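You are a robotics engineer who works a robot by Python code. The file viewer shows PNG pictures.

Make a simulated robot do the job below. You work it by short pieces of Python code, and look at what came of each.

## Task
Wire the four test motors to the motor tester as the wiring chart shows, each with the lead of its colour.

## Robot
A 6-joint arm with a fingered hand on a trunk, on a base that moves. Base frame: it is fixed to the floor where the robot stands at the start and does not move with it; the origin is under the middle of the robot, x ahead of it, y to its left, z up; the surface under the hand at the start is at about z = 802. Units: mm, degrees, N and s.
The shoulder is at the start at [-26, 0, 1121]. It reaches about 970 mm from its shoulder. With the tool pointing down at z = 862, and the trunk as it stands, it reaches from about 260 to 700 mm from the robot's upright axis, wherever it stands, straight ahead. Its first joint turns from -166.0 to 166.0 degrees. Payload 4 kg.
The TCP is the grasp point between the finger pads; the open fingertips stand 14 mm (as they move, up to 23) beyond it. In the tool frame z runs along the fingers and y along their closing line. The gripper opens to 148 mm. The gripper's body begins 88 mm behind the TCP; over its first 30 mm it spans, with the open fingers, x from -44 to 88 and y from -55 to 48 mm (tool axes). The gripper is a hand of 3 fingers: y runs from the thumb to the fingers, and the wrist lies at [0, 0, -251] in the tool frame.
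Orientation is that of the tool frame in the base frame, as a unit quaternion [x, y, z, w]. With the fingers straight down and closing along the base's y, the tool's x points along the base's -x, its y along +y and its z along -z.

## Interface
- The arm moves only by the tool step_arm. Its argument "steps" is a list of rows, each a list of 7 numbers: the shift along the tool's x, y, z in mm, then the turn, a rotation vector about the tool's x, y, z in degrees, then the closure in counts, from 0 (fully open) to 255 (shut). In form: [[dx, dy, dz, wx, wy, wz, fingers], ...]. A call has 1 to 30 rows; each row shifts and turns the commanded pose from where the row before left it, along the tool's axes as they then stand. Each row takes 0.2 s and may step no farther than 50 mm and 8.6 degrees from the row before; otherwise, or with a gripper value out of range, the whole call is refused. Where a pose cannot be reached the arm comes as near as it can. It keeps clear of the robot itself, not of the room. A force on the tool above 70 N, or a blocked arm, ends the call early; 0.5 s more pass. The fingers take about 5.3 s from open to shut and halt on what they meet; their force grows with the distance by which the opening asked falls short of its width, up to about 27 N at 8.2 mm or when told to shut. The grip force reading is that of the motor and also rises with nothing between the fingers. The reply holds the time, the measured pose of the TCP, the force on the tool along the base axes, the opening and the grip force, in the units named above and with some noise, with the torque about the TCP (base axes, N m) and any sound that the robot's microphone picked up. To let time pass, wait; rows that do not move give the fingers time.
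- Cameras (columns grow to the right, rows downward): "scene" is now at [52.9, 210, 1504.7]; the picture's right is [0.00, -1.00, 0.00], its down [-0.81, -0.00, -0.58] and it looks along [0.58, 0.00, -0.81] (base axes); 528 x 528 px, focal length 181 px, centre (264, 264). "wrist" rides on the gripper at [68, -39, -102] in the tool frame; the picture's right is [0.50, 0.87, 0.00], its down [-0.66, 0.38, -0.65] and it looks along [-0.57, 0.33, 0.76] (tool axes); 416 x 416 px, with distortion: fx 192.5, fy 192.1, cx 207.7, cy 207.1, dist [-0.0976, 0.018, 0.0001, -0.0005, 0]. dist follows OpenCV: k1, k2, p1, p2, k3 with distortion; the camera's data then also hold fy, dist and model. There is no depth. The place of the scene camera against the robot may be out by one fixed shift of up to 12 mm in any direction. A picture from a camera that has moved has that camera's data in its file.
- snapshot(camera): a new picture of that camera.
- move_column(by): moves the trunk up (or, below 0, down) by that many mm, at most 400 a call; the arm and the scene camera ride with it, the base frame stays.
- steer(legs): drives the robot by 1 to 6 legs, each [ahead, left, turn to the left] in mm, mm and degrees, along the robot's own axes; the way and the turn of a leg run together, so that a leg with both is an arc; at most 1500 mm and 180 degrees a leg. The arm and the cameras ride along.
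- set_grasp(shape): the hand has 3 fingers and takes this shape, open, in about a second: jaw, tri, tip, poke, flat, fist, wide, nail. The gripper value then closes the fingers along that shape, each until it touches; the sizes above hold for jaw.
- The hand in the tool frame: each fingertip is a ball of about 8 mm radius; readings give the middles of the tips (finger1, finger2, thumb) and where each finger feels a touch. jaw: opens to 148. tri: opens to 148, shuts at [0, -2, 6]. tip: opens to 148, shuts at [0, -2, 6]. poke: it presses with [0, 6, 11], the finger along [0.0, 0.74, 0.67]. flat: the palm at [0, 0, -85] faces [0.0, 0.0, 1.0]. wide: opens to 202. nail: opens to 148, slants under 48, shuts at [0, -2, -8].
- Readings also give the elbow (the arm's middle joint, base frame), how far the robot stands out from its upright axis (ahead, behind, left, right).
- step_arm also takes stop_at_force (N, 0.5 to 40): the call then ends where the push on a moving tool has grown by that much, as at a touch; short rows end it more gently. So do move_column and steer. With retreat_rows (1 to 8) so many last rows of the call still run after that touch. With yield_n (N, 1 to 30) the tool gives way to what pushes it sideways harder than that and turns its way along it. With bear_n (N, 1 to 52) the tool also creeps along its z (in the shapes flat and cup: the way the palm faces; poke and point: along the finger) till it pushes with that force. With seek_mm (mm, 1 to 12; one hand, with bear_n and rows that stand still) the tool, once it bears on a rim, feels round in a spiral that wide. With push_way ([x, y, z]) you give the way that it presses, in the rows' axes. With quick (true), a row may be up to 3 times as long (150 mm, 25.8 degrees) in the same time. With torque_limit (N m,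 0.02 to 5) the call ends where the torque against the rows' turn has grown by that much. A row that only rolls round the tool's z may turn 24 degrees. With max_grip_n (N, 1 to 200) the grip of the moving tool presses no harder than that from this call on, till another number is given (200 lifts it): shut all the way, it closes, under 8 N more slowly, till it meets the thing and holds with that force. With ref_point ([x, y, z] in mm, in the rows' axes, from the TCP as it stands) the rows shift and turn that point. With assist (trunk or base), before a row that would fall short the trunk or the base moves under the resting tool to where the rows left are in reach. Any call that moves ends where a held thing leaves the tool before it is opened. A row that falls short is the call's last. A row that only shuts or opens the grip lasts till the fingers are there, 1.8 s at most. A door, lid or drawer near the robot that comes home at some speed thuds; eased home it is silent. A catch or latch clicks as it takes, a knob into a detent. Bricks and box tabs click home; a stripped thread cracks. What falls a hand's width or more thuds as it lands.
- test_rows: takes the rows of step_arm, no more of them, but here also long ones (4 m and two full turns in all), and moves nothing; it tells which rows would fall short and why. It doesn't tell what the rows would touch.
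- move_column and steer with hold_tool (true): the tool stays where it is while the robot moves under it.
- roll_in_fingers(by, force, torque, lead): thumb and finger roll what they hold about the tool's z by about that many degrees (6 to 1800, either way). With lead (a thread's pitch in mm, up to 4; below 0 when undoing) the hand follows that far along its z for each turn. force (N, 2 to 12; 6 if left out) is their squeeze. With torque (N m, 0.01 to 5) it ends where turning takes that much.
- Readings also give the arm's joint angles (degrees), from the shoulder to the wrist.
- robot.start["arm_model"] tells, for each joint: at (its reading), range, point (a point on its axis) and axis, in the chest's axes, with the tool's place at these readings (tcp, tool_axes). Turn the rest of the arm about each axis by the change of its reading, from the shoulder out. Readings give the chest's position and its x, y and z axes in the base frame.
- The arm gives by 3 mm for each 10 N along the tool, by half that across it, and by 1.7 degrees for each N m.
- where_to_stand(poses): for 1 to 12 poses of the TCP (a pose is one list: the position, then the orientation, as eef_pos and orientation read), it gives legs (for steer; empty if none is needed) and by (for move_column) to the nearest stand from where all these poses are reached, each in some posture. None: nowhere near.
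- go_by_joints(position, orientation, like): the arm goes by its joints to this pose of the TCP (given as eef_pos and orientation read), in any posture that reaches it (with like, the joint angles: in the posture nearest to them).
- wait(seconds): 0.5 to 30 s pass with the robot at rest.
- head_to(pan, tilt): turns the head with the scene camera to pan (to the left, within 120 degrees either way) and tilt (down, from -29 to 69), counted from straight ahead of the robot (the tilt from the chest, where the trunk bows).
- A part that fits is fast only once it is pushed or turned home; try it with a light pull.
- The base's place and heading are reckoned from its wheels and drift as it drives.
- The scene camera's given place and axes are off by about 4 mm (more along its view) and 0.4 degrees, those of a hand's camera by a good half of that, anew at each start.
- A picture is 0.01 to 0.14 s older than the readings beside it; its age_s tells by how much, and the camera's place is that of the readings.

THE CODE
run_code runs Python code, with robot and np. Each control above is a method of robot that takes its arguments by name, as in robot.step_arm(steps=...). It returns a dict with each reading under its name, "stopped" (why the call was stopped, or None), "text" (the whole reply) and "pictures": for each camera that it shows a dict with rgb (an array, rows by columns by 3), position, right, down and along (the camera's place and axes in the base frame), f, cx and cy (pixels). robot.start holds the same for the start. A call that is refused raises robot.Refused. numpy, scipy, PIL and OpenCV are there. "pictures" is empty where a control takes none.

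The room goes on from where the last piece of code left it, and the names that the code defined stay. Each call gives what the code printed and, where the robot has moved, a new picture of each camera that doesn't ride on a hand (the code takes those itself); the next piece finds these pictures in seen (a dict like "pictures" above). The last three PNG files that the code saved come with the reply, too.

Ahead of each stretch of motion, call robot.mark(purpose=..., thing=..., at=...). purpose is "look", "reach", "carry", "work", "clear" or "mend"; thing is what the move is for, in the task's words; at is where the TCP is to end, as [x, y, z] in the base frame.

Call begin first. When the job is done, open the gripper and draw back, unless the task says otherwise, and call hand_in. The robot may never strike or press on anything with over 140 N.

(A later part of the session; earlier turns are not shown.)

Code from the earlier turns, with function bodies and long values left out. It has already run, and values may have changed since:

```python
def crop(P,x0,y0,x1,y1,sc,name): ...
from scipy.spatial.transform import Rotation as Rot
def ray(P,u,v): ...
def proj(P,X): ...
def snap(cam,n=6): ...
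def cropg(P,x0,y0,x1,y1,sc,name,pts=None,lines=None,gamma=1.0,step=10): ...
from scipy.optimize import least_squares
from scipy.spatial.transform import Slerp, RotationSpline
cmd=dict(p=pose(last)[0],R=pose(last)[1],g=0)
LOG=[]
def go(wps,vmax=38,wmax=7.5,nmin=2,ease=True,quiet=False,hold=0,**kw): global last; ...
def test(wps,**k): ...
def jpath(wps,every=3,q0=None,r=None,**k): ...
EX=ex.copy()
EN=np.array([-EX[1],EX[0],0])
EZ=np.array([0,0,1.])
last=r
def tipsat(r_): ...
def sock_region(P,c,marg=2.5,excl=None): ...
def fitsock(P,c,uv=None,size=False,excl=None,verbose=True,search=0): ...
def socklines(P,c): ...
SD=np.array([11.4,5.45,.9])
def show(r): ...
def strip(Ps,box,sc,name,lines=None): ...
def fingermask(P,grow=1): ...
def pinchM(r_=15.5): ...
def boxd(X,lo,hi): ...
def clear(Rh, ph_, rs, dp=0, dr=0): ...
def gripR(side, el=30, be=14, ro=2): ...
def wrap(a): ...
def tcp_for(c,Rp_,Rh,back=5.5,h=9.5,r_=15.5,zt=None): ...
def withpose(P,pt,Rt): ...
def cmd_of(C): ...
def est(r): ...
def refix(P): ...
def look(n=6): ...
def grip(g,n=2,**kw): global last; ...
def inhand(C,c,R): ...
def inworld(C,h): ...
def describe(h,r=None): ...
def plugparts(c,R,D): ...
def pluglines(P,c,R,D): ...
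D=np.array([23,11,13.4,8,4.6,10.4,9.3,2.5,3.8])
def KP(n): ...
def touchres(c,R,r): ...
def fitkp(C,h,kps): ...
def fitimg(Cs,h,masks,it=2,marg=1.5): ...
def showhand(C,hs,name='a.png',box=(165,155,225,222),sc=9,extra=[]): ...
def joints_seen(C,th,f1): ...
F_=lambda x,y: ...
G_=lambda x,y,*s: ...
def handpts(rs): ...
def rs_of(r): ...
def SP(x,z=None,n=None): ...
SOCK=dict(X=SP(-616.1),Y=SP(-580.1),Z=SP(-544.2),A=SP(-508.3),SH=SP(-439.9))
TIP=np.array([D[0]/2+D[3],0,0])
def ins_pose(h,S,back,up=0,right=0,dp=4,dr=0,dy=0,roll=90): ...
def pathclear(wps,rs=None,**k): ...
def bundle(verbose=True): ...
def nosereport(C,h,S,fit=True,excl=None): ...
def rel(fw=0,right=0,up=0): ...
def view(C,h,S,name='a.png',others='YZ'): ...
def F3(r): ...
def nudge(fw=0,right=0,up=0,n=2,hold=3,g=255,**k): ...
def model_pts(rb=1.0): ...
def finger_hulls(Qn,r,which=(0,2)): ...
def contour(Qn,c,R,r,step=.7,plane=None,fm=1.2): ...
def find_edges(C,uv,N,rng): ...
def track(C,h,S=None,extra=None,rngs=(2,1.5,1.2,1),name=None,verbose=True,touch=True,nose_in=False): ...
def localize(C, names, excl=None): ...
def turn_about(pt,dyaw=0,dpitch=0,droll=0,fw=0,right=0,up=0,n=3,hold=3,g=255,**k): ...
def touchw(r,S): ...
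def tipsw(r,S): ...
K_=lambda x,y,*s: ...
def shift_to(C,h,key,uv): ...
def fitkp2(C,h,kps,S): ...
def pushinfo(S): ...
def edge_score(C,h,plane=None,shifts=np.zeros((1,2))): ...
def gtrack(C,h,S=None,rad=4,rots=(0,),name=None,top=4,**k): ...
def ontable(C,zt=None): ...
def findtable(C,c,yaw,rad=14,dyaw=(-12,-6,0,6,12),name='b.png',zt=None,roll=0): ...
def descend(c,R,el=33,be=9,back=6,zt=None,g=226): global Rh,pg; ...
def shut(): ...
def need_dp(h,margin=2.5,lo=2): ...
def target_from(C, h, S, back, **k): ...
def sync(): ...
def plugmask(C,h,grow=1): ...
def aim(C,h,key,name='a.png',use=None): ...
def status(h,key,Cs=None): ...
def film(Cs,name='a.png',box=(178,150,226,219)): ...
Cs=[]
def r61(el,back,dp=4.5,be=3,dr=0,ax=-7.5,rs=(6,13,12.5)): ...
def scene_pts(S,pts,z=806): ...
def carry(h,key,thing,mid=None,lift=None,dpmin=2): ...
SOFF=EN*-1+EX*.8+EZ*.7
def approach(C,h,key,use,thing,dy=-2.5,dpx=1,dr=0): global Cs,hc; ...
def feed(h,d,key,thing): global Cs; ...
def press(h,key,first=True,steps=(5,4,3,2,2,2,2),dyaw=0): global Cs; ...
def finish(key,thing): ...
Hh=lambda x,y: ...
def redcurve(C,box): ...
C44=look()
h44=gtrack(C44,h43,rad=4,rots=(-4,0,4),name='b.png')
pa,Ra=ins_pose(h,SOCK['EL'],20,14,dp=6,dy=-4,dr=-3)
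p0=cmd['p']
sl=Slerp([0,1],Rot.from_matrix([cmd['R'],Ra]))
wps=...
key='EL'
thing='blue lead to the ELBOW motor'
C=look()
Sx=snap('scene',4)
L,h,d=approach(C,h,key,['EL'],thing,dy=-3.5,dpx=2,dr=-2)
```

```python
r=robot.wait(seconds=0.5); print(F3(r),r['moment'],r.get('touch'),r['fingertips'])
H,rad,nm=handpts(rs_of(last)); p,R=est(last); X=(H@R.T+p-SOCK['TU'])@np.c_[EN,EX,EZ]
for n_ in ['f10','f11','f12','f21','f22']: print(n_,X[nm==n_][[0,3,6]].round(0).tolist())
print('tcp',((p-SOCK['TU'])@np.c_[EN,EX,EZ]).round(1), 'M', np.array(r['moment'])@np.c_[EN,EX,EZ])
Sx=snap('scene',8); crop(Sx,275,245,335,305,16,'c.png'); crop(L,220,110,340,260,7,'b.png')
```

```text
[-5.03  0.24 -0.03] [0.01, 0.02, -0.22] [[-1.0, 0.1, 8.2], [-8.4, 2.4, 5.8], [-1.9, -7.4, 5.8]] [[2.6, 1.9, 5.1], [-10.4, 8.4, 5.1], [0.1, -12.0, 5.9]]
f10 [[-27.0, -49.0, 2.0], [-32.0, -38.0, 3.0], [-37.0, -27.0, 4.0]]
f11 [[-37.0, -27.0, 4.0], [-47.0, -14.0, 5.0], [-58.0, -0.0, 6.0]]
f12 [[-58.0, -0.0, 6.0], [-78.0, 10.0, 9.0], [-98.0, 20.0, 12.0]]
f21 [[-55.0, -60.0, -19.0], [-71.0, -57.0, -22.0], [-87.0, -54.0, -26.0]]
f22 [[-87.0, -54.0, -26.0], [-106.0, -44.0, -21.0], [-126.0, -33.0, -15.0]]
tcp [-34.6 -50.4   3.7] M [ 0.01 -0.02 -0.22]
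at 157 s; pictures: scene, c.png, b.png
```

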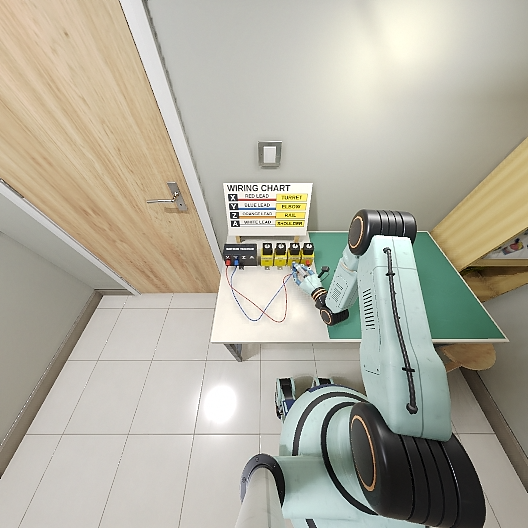

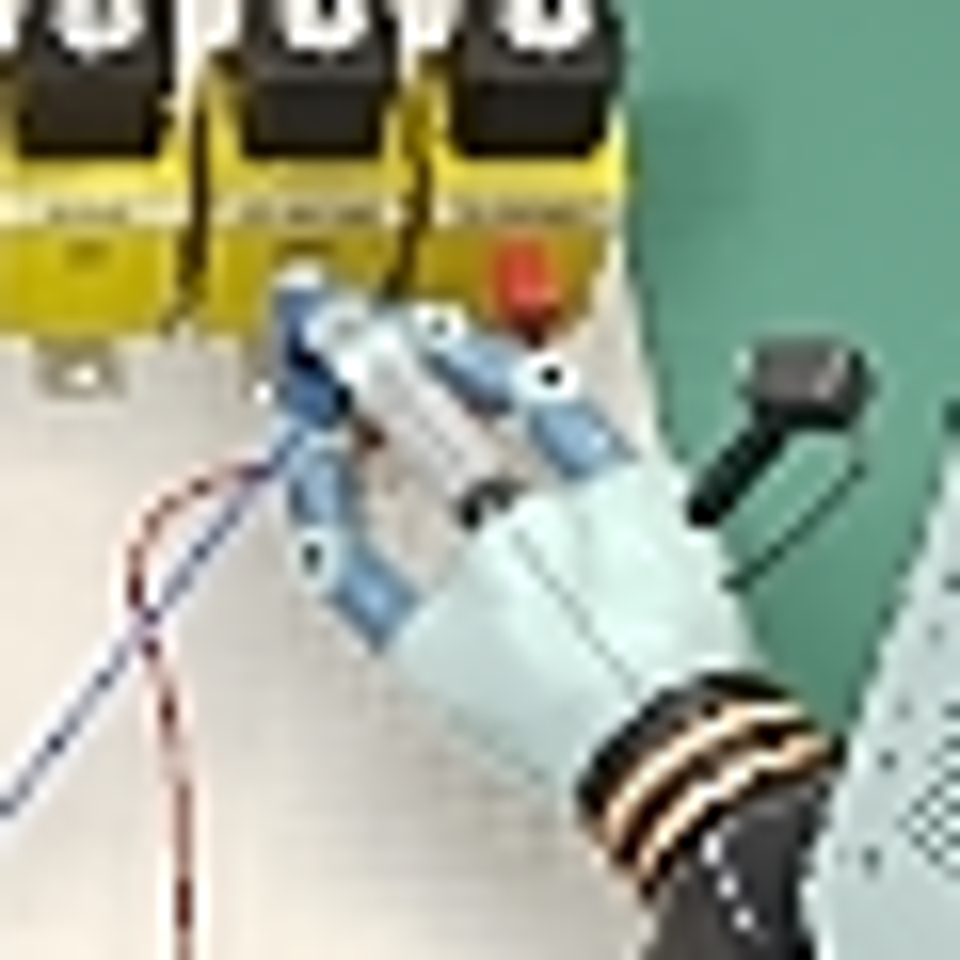

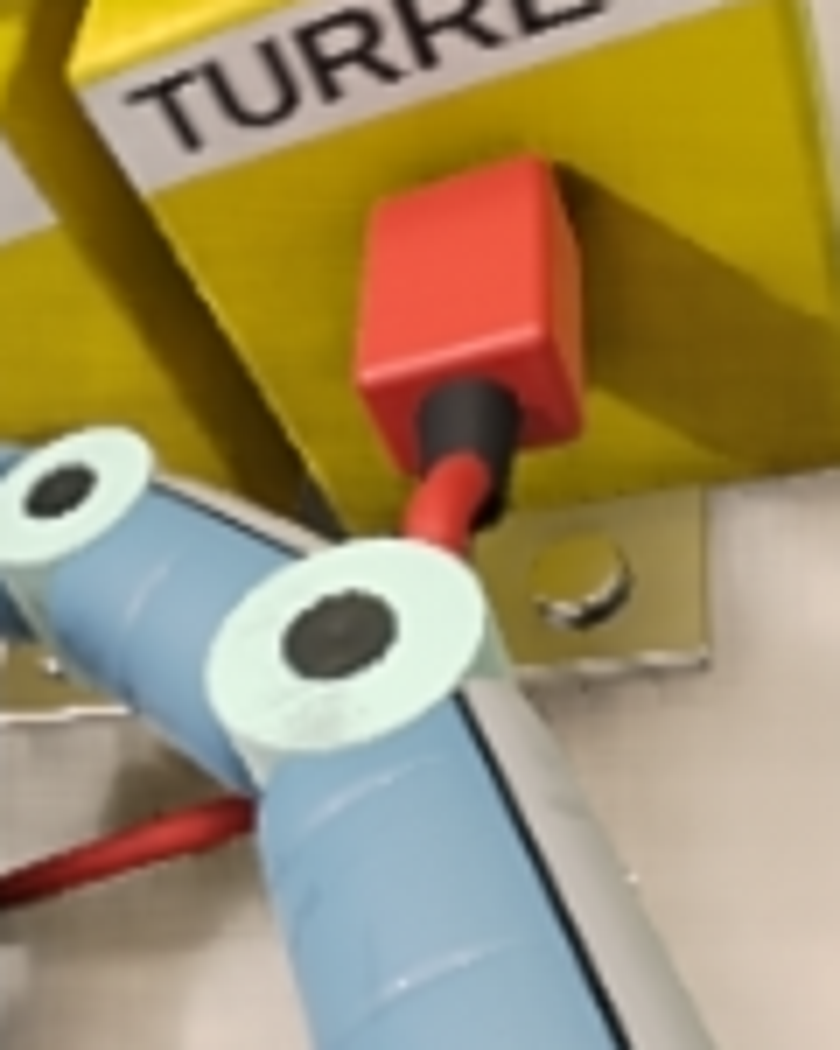

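```python
print(SD,D,TIP)
def redpts(P,box):
    x0,y0,x1,y1=box; a=P['rgbf'][y0:y1,x0:x1]; m=(a[...,0]>1.6*a[...,1])&(a[...,0]>1.6*a[...,2])&(a[...,0]>90); o=[]
    for j in range(m.shape[0]):
        if m[j].sum()>1: o.append((x0+np.where(m[j])[0].mean(),y0+j))
    return np.array(o)
A=redpts(C44,(245,127,270,160)); B=redpts(C,(280,175,300,188))
for b_ in B[::2]:
    best=None
    for a in A:
        d1=ray(C44,*a); d2=ray(C,*b_); o1=C44['position']; o2=C['position']
        t=np.linalg.lstsq(np.c_[d1,-d2],o2-o1,rcond=None)[0]; X1=o1+t[0]*d1; X2=o2+t[1]*d2; e=np.linalg.norm(X1-X2)
        if best is None or e<best[0]: best=(e,(X1+X2)/2,a)
    print(b_,best[2],round(best[0],2),((best[1]-SOCK['TU'])@np.c_[EN,EX,EZ]).round(1))
ax=[proj(L,np.array([SOCK['TU']-EN*s for s in np.arange(0,60,5)]))]
cropg(L,250,120,320,200,12,'b.png',pts=ax[0],step=10); cropg(C,260,120,330,200,12,'a.png',pts=proj(C,np.array([SOCK['TU']-EN*s for s in np.arange(0,60,5)])),step=10)
```

```text
[11.4   5.45  0.9 ] [23.  11.  14.4  8.   4.6 10.4  9.3  2.5  3.8] [19.5  0.   0. ]
[291. 175.] [251.5 127. ] 0.74 [-36.6   1.    5.7]
[290.5 177. ] [251.5 127. ] 0.38 [-37.1   0.6   5.5]
[290. 179.] [253.5 130. ] 0.16 [-40.5   1.1   7.3]
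[289. 181.] [254.5 132. ] 0.37 [-42.8   1.    8.3]
[288.5 183. ] [256.5 134. ] 0.11 [-45.4   1.4  10. ]
[288. 185.] [256.5 135. ] 0.05 [-46.6   1.1   9.9]
[287.5 187. ] [258. 137.] 0.0 [-49.    1.4  11.1]
at 157 s; pictures: b.png, a.png
```

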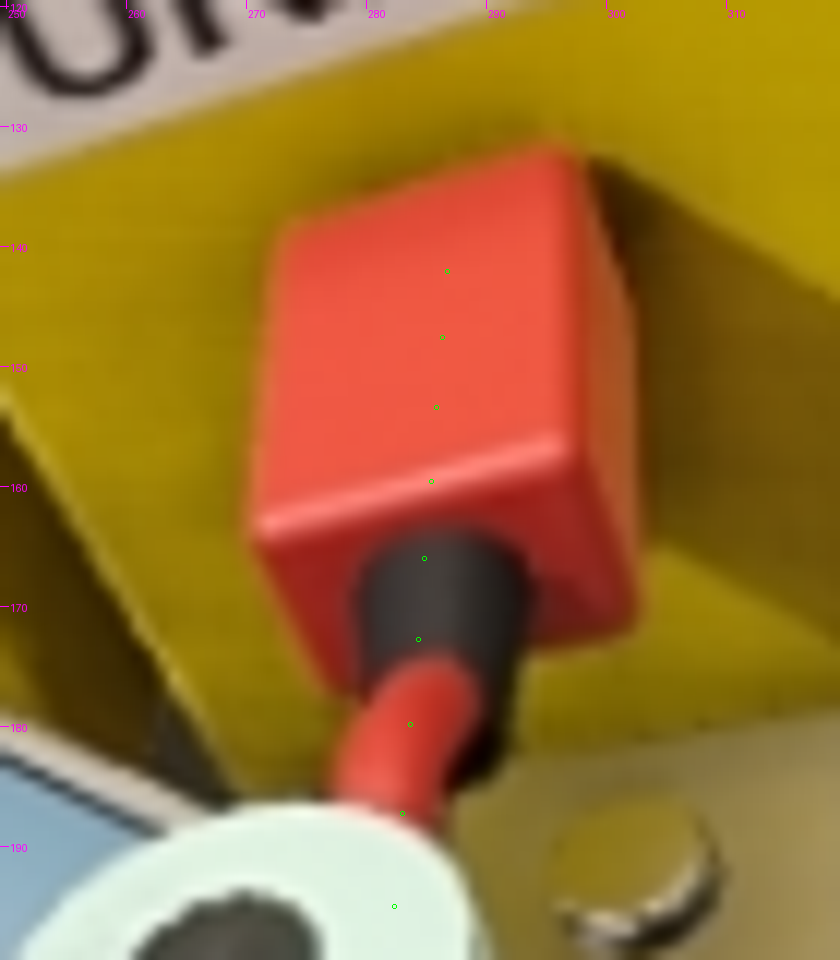

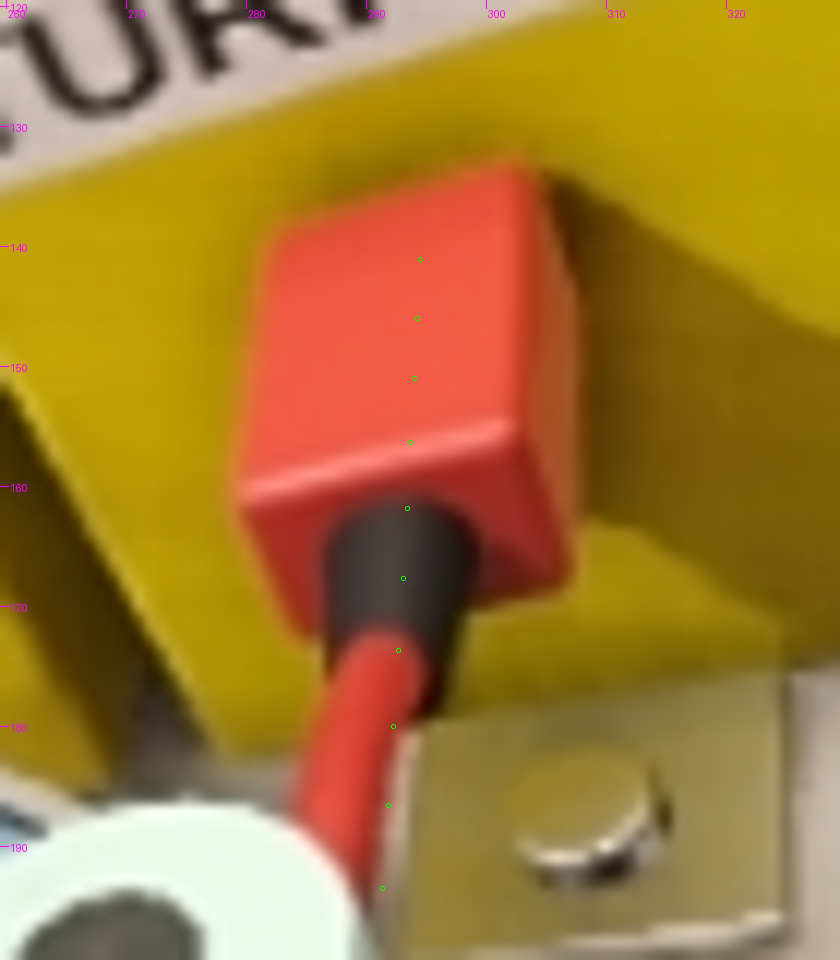

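```python
c_,R_=inworld(L,h); tip=c_+R_@TIP
r=turn_about(tip,dyaw=-6.5,dpitch=.5,fw=.5,n=4,hold=3)
C=look(); h=gtrack(C,h,rad=1.5); L,d=aim(C,h,key,use=['EL']); describe(h); cropg(L,0,0,416,416,2.5,'b.png',step=20)
```

```text
F(fw,right,up) [0.47 0.02 0.16] M [-0.02, 0.0, 0.02] grip 10.0 None [[-1.7, 0.1, 8.3], [-7.9, 2.4, 6.2], [-1.8, -7.2, 6.4]] {}
scores [0.67] edges 104 med 0.15 sd [0.35 0.19 0.58 1.35 0.64 0.41]
raw nose: back 3.71 right -1.33 up -0.75 yaw,pitch,roll [-9.55  6.36 87.62]
nose: back 3.11 right -0.99 up -0.28 yaw,pitch,roll [-9.55  6.36 87.62]
tips in plug frame [array([-1.72, -0.65, 12.03]), array([ -6.07, -12.16,   4.3 ]), array([-4.61, 10.75,  4.17])]
touch in plug frame [array([-1.04, -0.98,  6.43]), array([-5.13, -5.7 ,  3.39]), array([-4.1 ,  5.59,  4.33])]
el 27.6 beta 1.6 pinch line [0.06 1.   0.05]
at 159 s; pictures: scene, a.png, b.png
```

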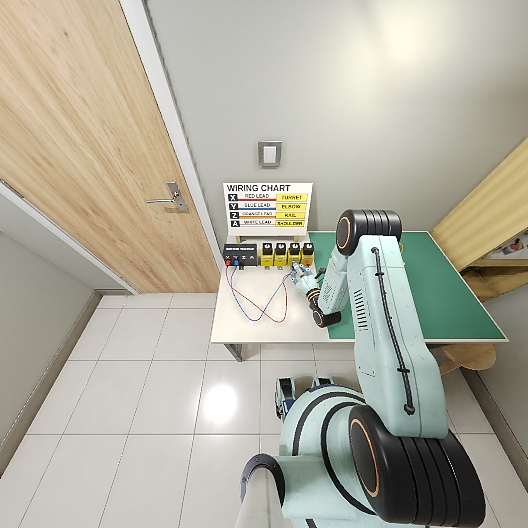

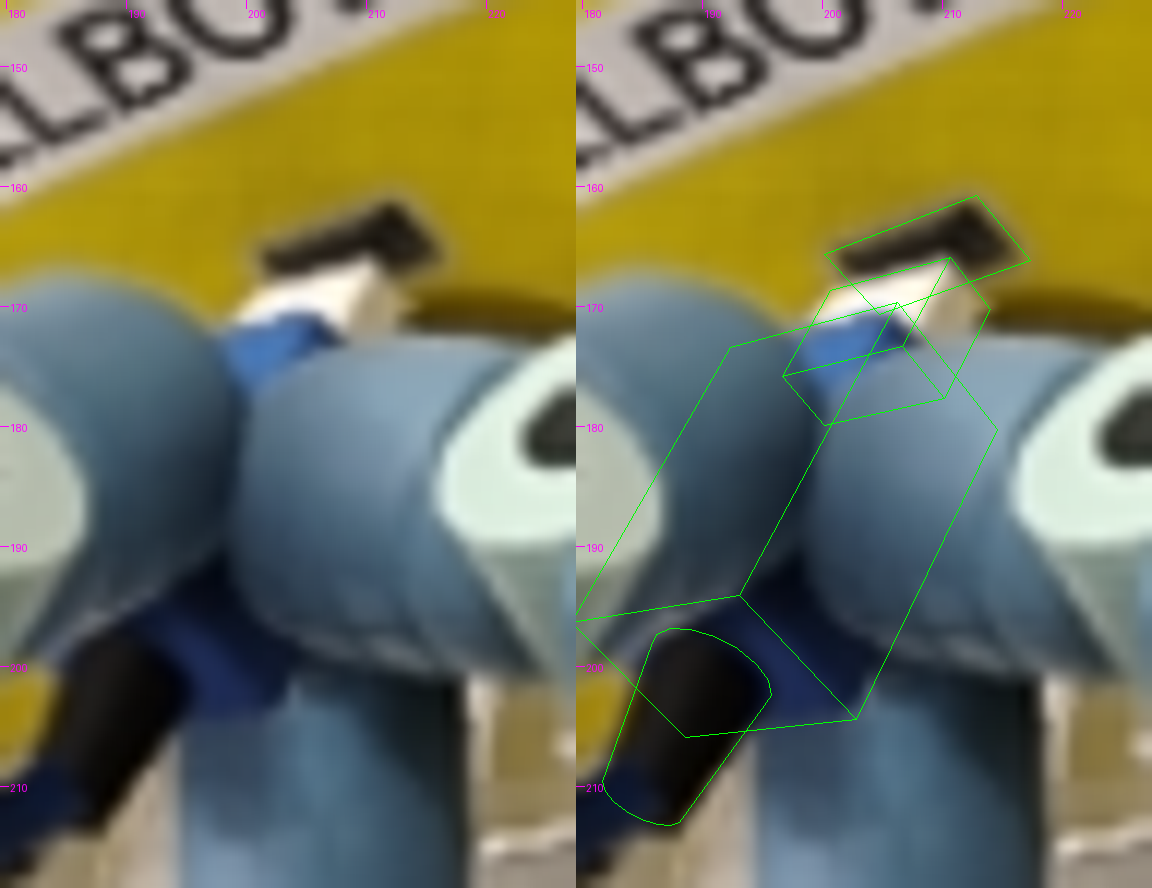

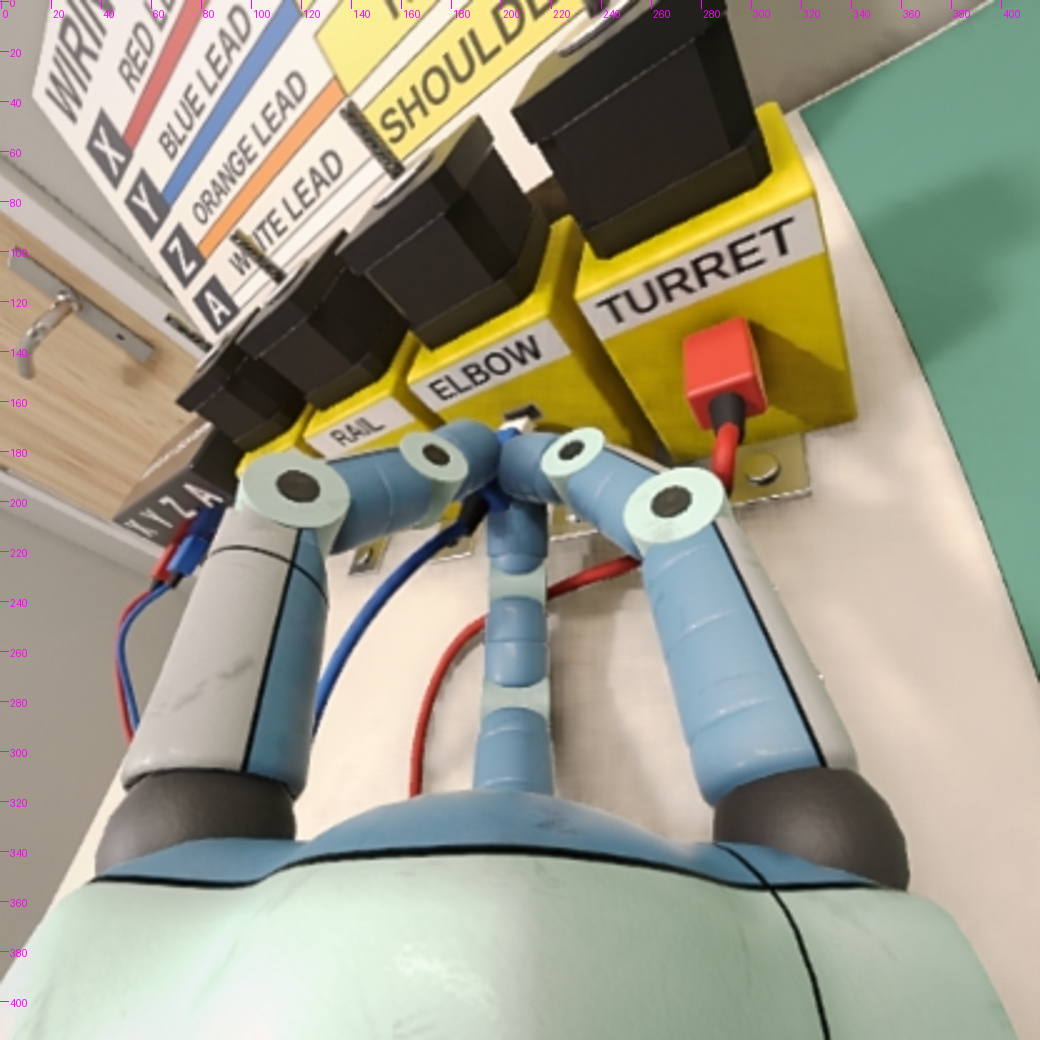

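```python
def feed(h,d,key,thing,depth=3):
    global Cs
    robot.mark(purpose='work',thing=thing,at=rel(-d@EN+9,-d@EX,-d[2]).tolist()); Cs=[]
    b=-d@EN
    r=go([(rel(max(b-2,.8),-d@EX,-d[2]),cmd['R'],255),(rel(b+depth,-d@EX,-d[2]),cmd['R'],255)],vmax=1.3,ease=False,quiet=True,hold=3)
    print('F(fw,right,up)',F3(r),'M',r['moment'],'grip',r['finger_force'],r['stopped'],r.get('heard'))
    return status(h,key,Cs)
hc=feed(h,d,key,thing); film(Cs); cropg(Cs[-1][0],0,0,416,416,2.5,'b.png',step=20)
```

```text
F(fw,right,up) [-5.12 -0.08  0.67] M [0.06, -0.04, -0.08] grip 10.5 None None
nose: back -0.86 right 1.99 up 0.34 yaw,pitch,roll [-10.61   3.05  86.75]
   touch [array([-2. ,  0.4,  7. ]), array([-6.7, -5.6,  3.9]), array([-4.2,  5.5,  4.7])]
at 161 s; pictures: scene, a.png, b.png
```

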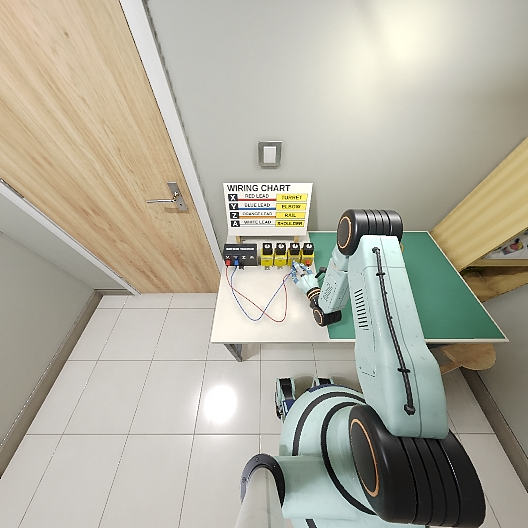

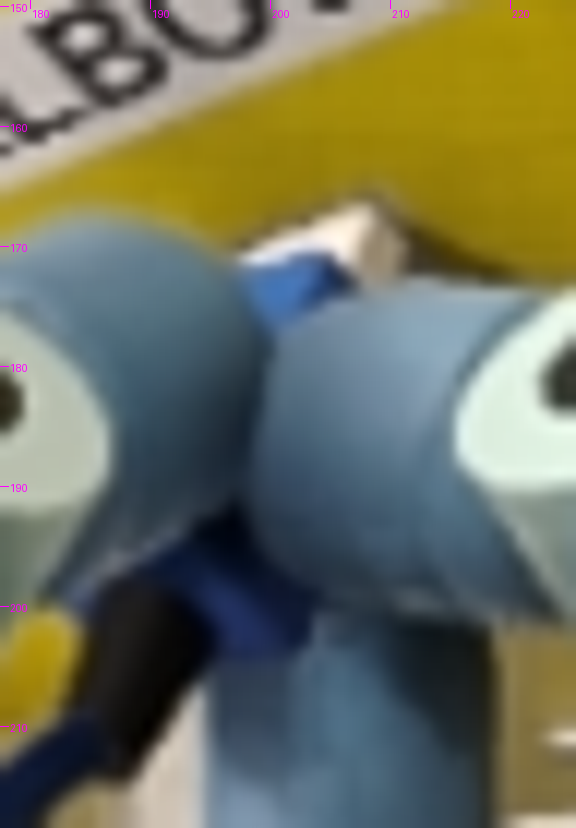

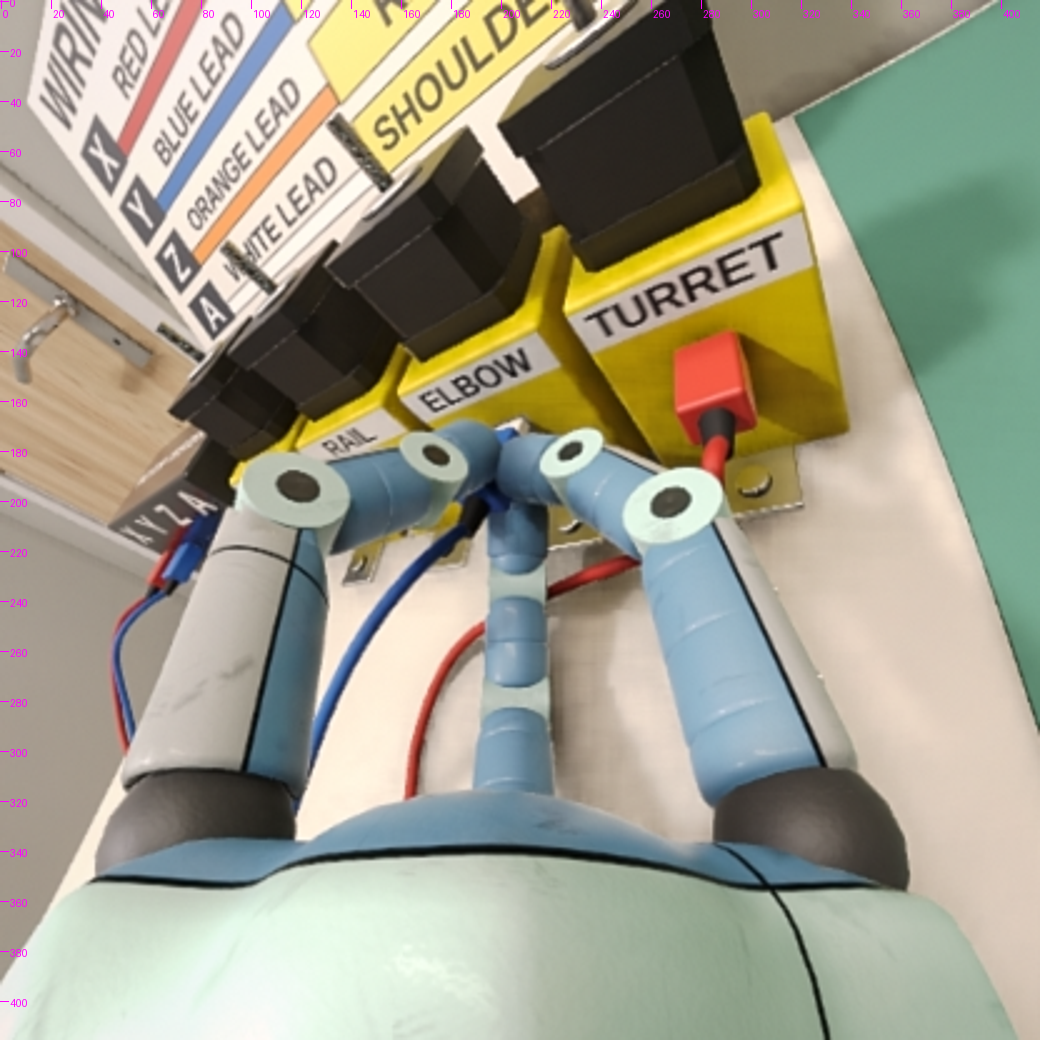

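```python
from scipy.ndimage import map_coordinates, gaussian_filter
def panelalign(L,C,key,xr=(-80,85),zr=(9,25)):
    # find the pose of picture C from the labels on the panel as seen in L
    X=np.array([SOCK[key]+EX*a+EZ*b for a in np.arange(*xr,.6) for b in np.arange(*zr,.6)])
    u=proj(L,X); ok=(u[:,1]<163)|(u[:,0]<150)&(u[:,1]<176); ok&=(u[:,0]>5)&(u[:,0]<410)&(u[:,1]>5); X=X[ok]; u=u[ok]
    q=np.zeros(6)
    for sg in (2,1,.5):
        A=gaussian_filter(L['rgbf'],(sg,sg,0)); B=gaussian_filter(C['rgbf'],(sg,sg,0))
        sm=lambda I,u:np.stack([map_coordinates(I[...,k],[u[:,1],u[:,0]],order=1) for k in range(3)],1)
        a=sm(A,u)
        mk=lambda q:withpose(C,C['pt']+q[:3],Rot.from_rotvec(q[3:],degrees=True).as_matrix()@C['Rt'])
        def f(q):
            q=q-10; b=sm(B,proj(mk(q),X)); b=b*a.mean(0)/b.mean(0); return np.r_[((b-a)/60).ravel(),q[:3]/1,q[3:]/.3]
        q=least_squares(f,q+10,diff_step=.002,loss='soft_l1').x-10
    print('pose fix',q.round(2)); return mk(q)
C=look(6); L2=panelalign(L,C,key); hc=gtrack(C,hc,SOCK[key]+SOFF,rad=1); nosereport(L2,hc,SOCK[key]+SOFF); describe(hc)
strip([L2,L2],(180,145,228,219),12,'a.png',lines=[[],socklines(L2,SOCK[key])+pluglines(L2,*inworld(L2,hc),D)])
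```

```text
pose fix [-0.15  0.39  0.66 -0.04  0.26  0.01]
scores [0.57] edges 80 med 0.17 sd [0.34 0.28 0.6  3.2  1.43 0.84]
nose: back -0.75 right 1.61 up 0.79 yaw,pitch,roll [-10.67   3.41  86.41]
tips in plug frame [array([-1.49, -0.73, 12.43]), array([ -6.62, -11.83,   4.57]), array([-3.91, 10.96,  4.85])]
touch in plug frame [array([-1.99,  0.35,  7.01]), array([-6.66, -5.58,  3.88]), array([-4.24,  5.52,  4.74])]
el 28.8 beta 4.1 pinch line [0.11 0.99 0.07]
at 161 s; pictures: a.png
```

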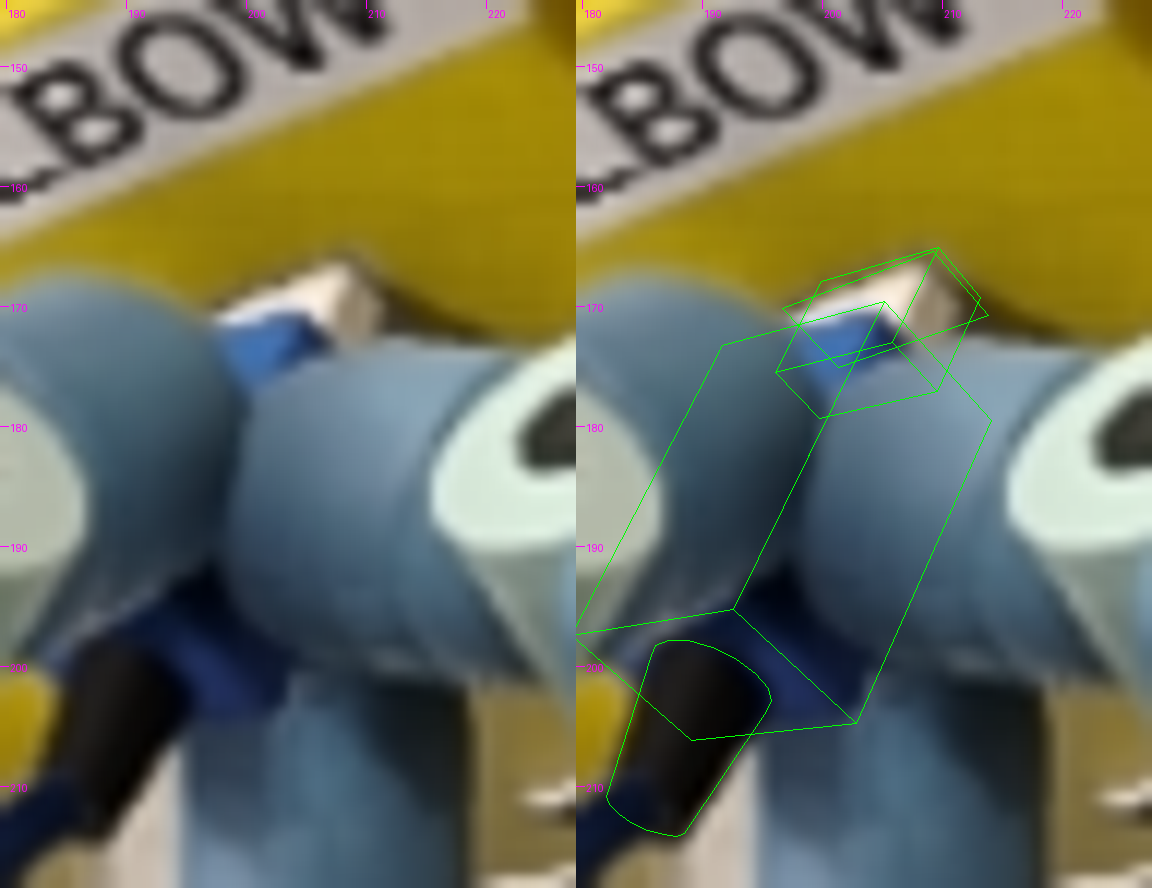

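```python
Cs=[]
r=turn_about(SOCK[key]-EN*24,dyaw=-3,fw=3,right=.3,n=3,hold=3,max_grip_n=200); hc=status(hc,key,Cs); pushinfo(SOCK[key])
film(Cs); cropg(Cs[-1][0],0,0,416,416,2.5,'b.png',step=20)
```

```text
F(fw,right,up) [-6.48  1.42  0.38] M [0.01, -0.04, -0.02] grip 27.8 None [[-2.5, 1.7, 8.0], [-8.9, 4.4, 4.7], [-1.6, -7.3, 5.1]] {}
nose: back -2.15 right 3.49 up 2.11 yaw,pitch,roll [-16.09  -0.9   85.65]
   touch [array([-0.7, -2.7,  7.1]), array([-6.6, -7.1,  4.8]), array([-3.5,  6.3,  6. ])]
   tcp [-27.1   9.1   4.1] [array([-20.2,   5.7,   0.4]), array([-25.3,   2.2,  -4.3]), array([-22.6,   3.2,   9.2])]
at 162 s; pictures: scene, a.png, b.png
```

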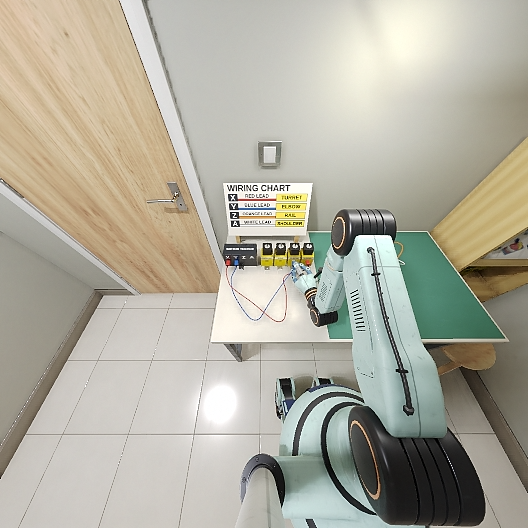

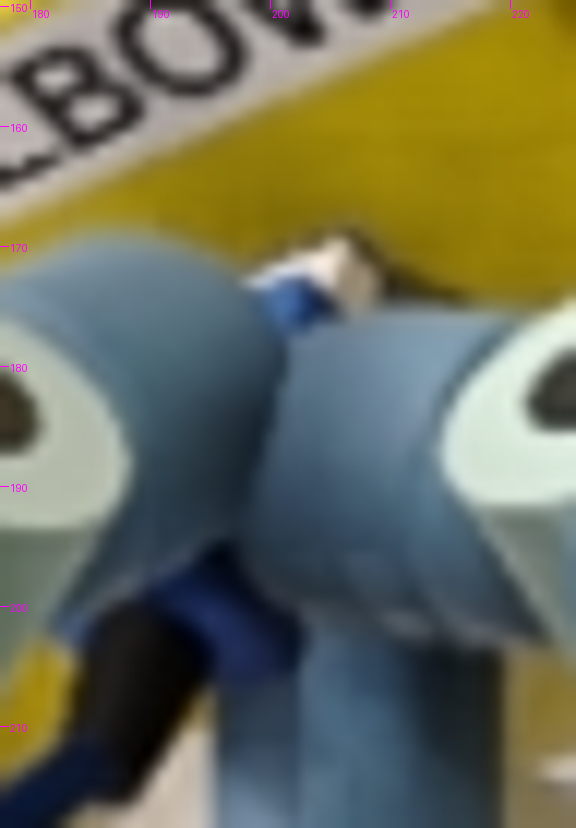

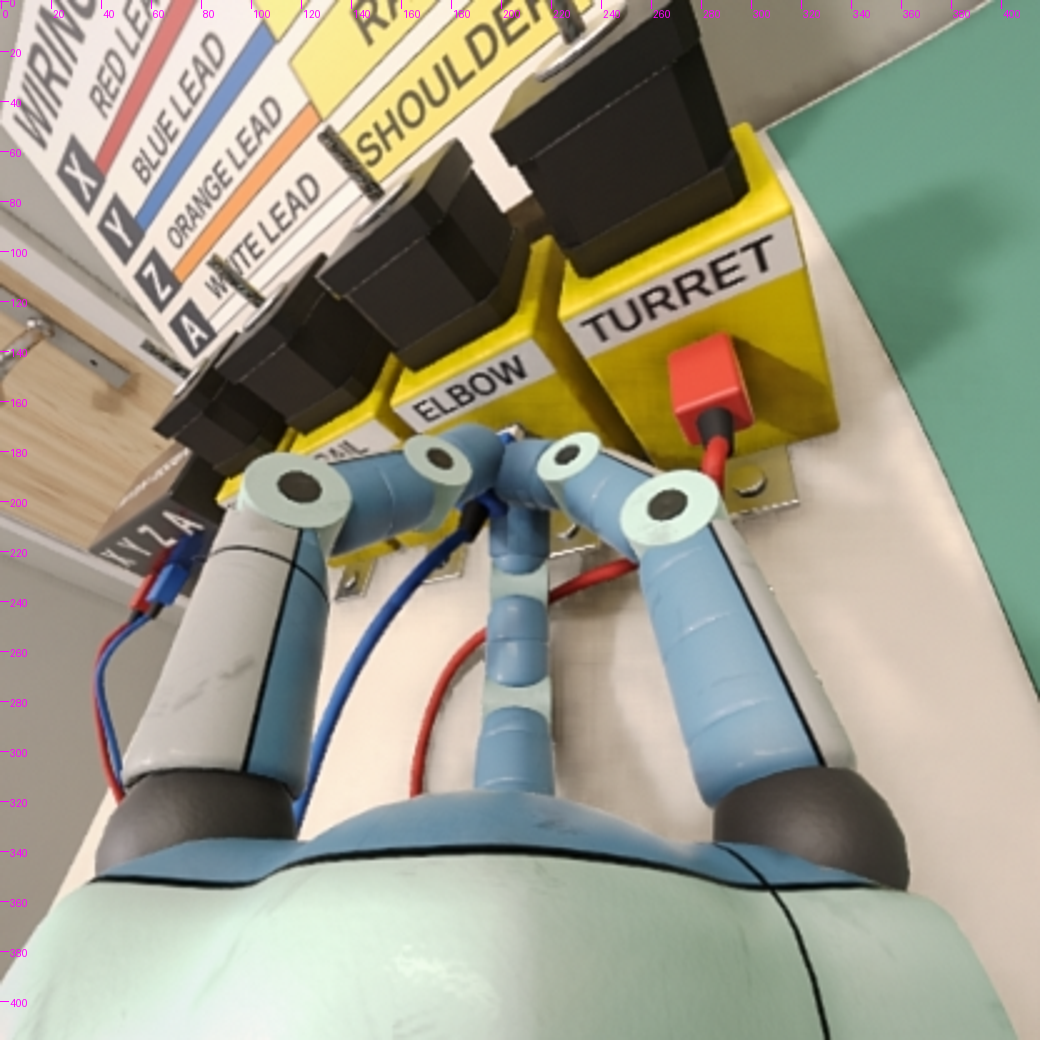

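```python
for i,(c_,r_) in enumerate(LOG):
    p=np.array(r_['eef_pos'])
    for k in ['TU','Y','EL']:
        if np.linalg.norm(p-SOCK[k]+EN*25-EX*10)<12 and r_.get('touch') and r_['finger_force']>5:
            print(i,k,F3(r_),r_.get('heard'),((est(r_)[0]-SOCK[k])@np.c_[EN,EX,EZ]).round(1),[None if t is None else t.round(1).tolist() for t in touchw(r_,SOCK[k])])
C=look(6); L2=panelalign(L,C,key); h2=gtrack(C,hc,SOCK[key]+SOFF,rad=1.5,rots=(-5,0,5),nose_in=True,name='b.png'); nosereport(L2,h2,SOCK[key]+SOFF); describe(h2); print(SOFF,last['fingertips'],tipsw(last,SOCK[key]))
Sx=snap('scene',8); crop(Sx,275,245,335,305,16,'c.png')
```

```text
62 TU [ 0.1  -0.79  0.5 ] None [-33.3  10.    4.2] [[-27.8, 7.7, 4.0], [-34.3, 2.9, -2.6], [-31.5, 1.3, 9.8]]
63 TU [-3.14  0.42 -0.62] None [-26.7   9.7   3.1] [[-19.0, 7.4, 3.0], [-27.0, 1.1, -3.5], [-25.1, 1.1, 10.2]]
64 TU [-7.03  4.85 -0.58] None [-25.5  11.5   3.9] [[-16.8, 8.7, 4.2], [-26.0, 4.6, -1.7], [-23.4, 4.0, 9.7]]
65 TU [-10.81   5.77   0.08] None [-24.9  12.2   3. ] [[-16.8, 9.4, 3.1], [-25.2, 4.8, -2.7], [-23.2, 5.2, 8.7]]
66 TU [-15.44   7.51  -0.39] None [-24.5  12.5   2.9] [[-16.7, 9.8, 2.7], [-24.3, 5.0, -2.9], [-23.8, 5.1, 8.8]]
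67 TU [-14.97   8.14   0.  ] None [-22.2  12.3   3.6] [[-14.2, 9.1, 2.1], [-21.6, 6.4, -2.8], [-20.5, 5.4, 10.0]]
68 TU [-14.5    9.15  -0.22] None [-19.9  12.1   3.2] [[-12.0, 9.4, 1.7], [-20.1, 7.0, -2.6], [-18.7, 4.8, 9.2]]
69 TU [-15.93   9.19  -0.82] snap [-19.7  11.3   2.7] [[-11.9, 8.1, 1.2], [-18.9, 4.7, -4.0], [-18.1, 4.4, 8.9]]
70 TU [-20.53   7.22  -0.9 ] None [-17.6  11.6   2.7] [[-10.3, 8.5, 0.8], [-17.6, 5.5, -3.9], [-16.1, 4.7, 8.7]]
71 TU [-0.97 -0.02 -2.68] None [-19.4  11.3   2.9] [[-13.1, 8.5, -0.3], [-19.1, 4.5, -3.2], [-18.7, 4.4, 8.8]]
72 TU [ 4.72  0.17 -2.19] None [-19.9  11.7   2.6] [[-12.6, 9.3, -2.1], [-19.2, 5.5, -3.7], [-18.6, 4.8, 8.5]]
83 Y [ 0.92 -0.09 -0.3 ] None [-33.8   8.9   2.7] [[-27.7, 6.2, 0.4], [-33.4, 1.3, -3.6], [-30.2, 1.5, 8.6]]
84 Y [-2.22 -0.06 -0.41] None [-27.9   9.8   3.4] [[-19.8, 7.9, -0.3], [-26.7, 3.3, -2.3], [-24.6, 3.2, 8.4]]
85 Y [-5.72  4.23 -0.13] None [-25.   10.9   2.7] [[-16.4, 8.1, -2.0], [-24.1, 4.6, -4.2], [-21.8, 4.5, 7.7]]
86 Y [-13.26   7.99   0.14] None [-23.8  11.3   3.1] [[-16.4, 8.2, -1.0], [-23.1, 5.7, -5.1], [-21.8, 6.3, 6.6]]
87 Y [-15.32   6.94   1.47] None [-21.4  12.3   2.6] [[-15.1, 9.6, -2.2], [-20.6, 7.2, -5.2], [-18.6, 6.9, 6.6]]
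88 Y [-16.41   6.1   -0.01] snap [-17.9  11.9   2.9] [[-10.4, 8.6, -2.1], [-16.6, 6.6, -4.8], [-15.7, 5.9, 6.8]]
89 Y [-19.63   6.11   0.05] None [-18.8  11.4   2.6] [[-11.5, 8.5, -3.2], [-18.3, 6.1, -5.3], [-16.6, 6.4, 6.4]]
90 Y [ 6.   -1.42 -0.39] None [-19.7  12.1   3.1] [[-13.1, 9.8, -1.9], [-18.4, 6.9, -3.6], [-16.4, 5.8, 7.0]]
102 EL [-4.33 -0.03 -0.7 ] None [-34.7  10.4   3.7] [[-26.7, 6.9, 3.3], [-32.4, 2.7, -2.8], [-30.9, 4.0, 8.6]]
103 EL [0.47 0.02 0.16] None [-33.2   6.4   3.5] [[-26.0, 2.4, 1.5], [-30.1, -1.1, -2.8], [-27.9, -0.3, 8.3]]
104 EL [-5.12 -0.08  0.67] None [-28.7   9.7   3.5] [[-22.5, 5.7, 2.9], [-26.9, 2.1, -2.9], [-23.9, 2.8, 8.1]]
105 EL [-6.48  1.42  0.38] None [-27.1   9.1   4.1] [[-20.2, 5.7, 0.4], [-25.3, 2.2, -4.3], [-22.6, 3.2, 9.2]]
pose fix [ 0.06 -0.55  0.57 -0.06  0.46  0.13]
scores [0.62 0.62 0.62 0.53] edges 65 med 0.11 sd [0.26 0.21 0.52 2.36 1.13 0.79]
nose: back -1.75 right 0.76 up 0.18 yaw,pitch,roll [-9.08  4.89 86.53]
tips in plug frame [array([-2.53,  0.49, 12.92]), array([ -4.33, -10.75,   5.12]), array([-4.61, 10.44,  6.36])]
touch in plug frame [array([-0.47, -2.18,  7.8 ]), array([-5.65, -7.08,  4.92]), array([-3.89,  6.54,  6.23])]
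el 24.2 beta 3.1 pinch line [0.09 0.99 0.08]
[-0.89 -0.92  0.7 ] [[2.0, 1.0, 3.9], [-9.7, 8.0, 6.0], [-0.2, -10.9, 4.2]] [array([-22.8,  10.3,   3.5]), array([-24.4,   2.8,  -8. ]), array([-23. ,   3. ,  13.2])]
at 162 s; pictures: b.png, c.png
```

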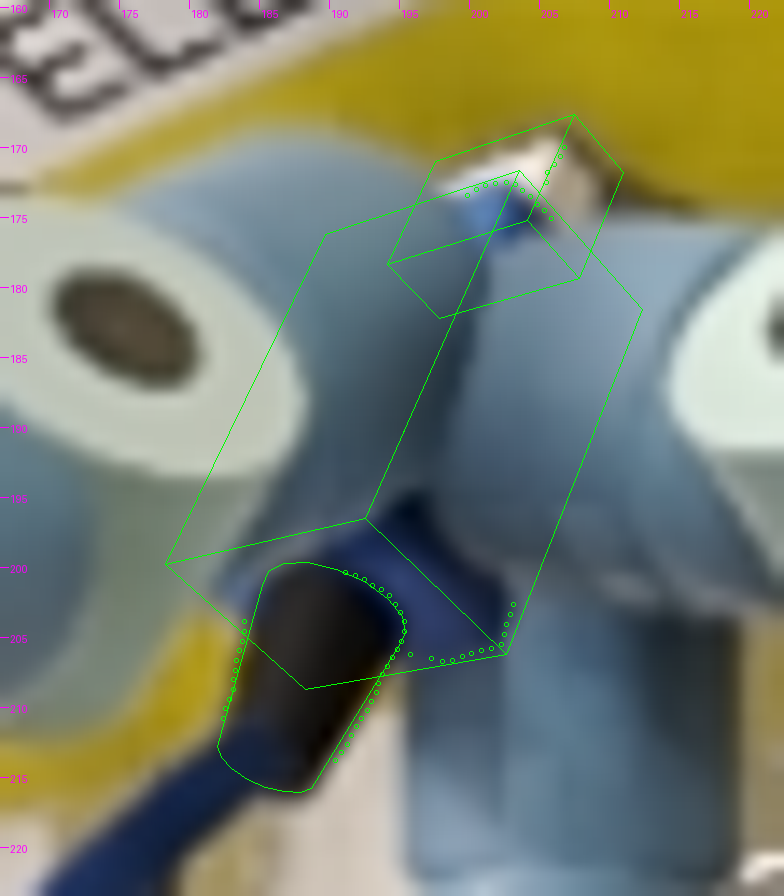

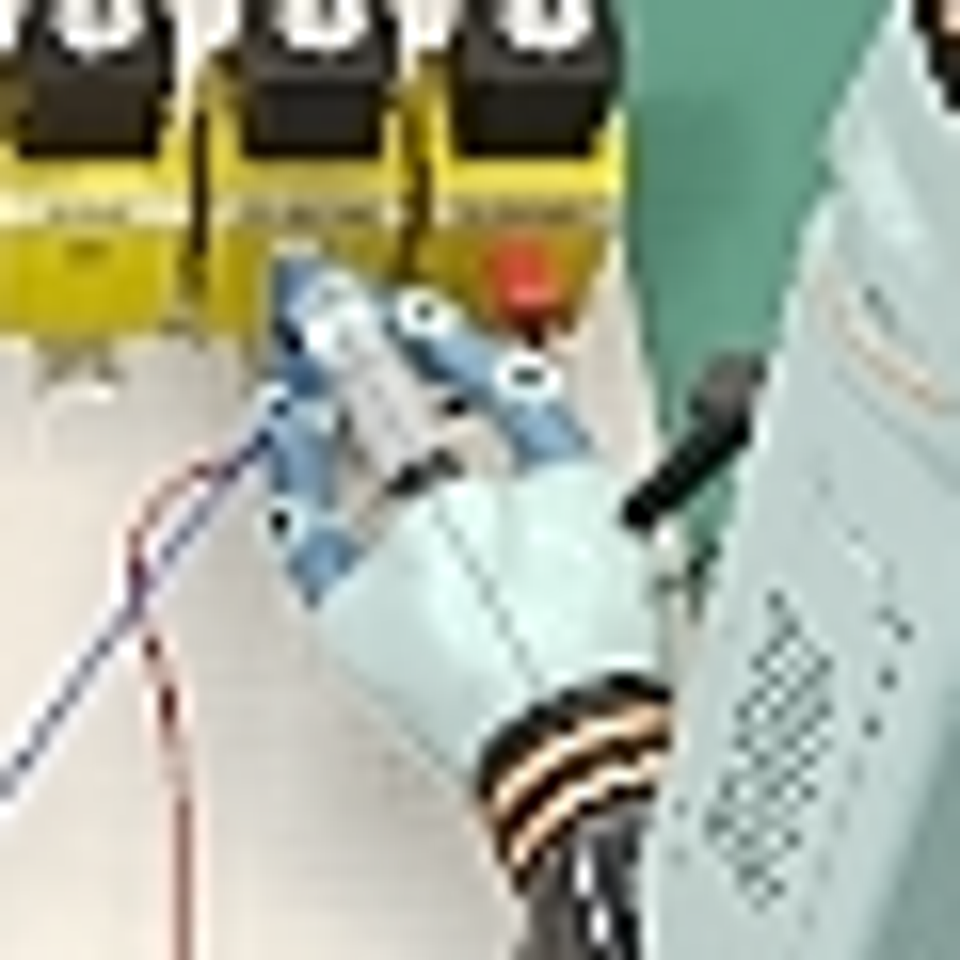

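```python
def status(h,key,Cs=None):
    C=look(3); h=track(C,h,SOCK[key]+SOFF,rngs=(2,1.5,1),verbose=False,nose_in=True); nosereport(C,h,SOCK[key]+SOFF)
    print('   touch',[None if t is None else (h[1].T@(np.array(t)-h[0])).round(1) for t in (last.get('touch') or [])])
    if Cs is not None: Cs.append((C,h))
    return h
hc=h2; Cs=[]
r=turn_about(SOCK[key]-EN*22+EX*4,dyaw=-1.5,fw=4,right=2.3,n=4,hold=2); hc=status(hc,key,Cs); pushinfo(SOCK[key]); print(last['fingertips'])
film(Cs); cropg(Cs[-1][0],0,0,416,416,2.5,'b.png',step=20)
```

```text
F(fw,right,up) [-10.58  -0.69   0.42] M [0.0, 0.0, 0.02] grip 26.8 None [[-3.1, -0.2, 4.8], [-6.2, 4.4, 5.0], [-2.5, -5.4, 5.3]] {}
nose: back -3.42 right 0.12 up -0.34 yaw,pitch,roll [-4.35  4.72 91.22]
   touch [array([-2.9,  0.1,  8. ]), array([-3.3, -5.4,  7.5]), array([-2.6,  5. ,  6. ])]
   tcp [-24.2  11.1   4. ] [array([-20.4,   7.2,   2.2]), array([-21.2,   6.6,  -3.3]), array([-19.6,   5.3,   7. ])]
[[0.9, 1.0, 3.2], [-10.1, 9.6, 4.3], [0.1, -10.1, 4.9]]
at 163 s; pictures: scene, a.png, b.png
```

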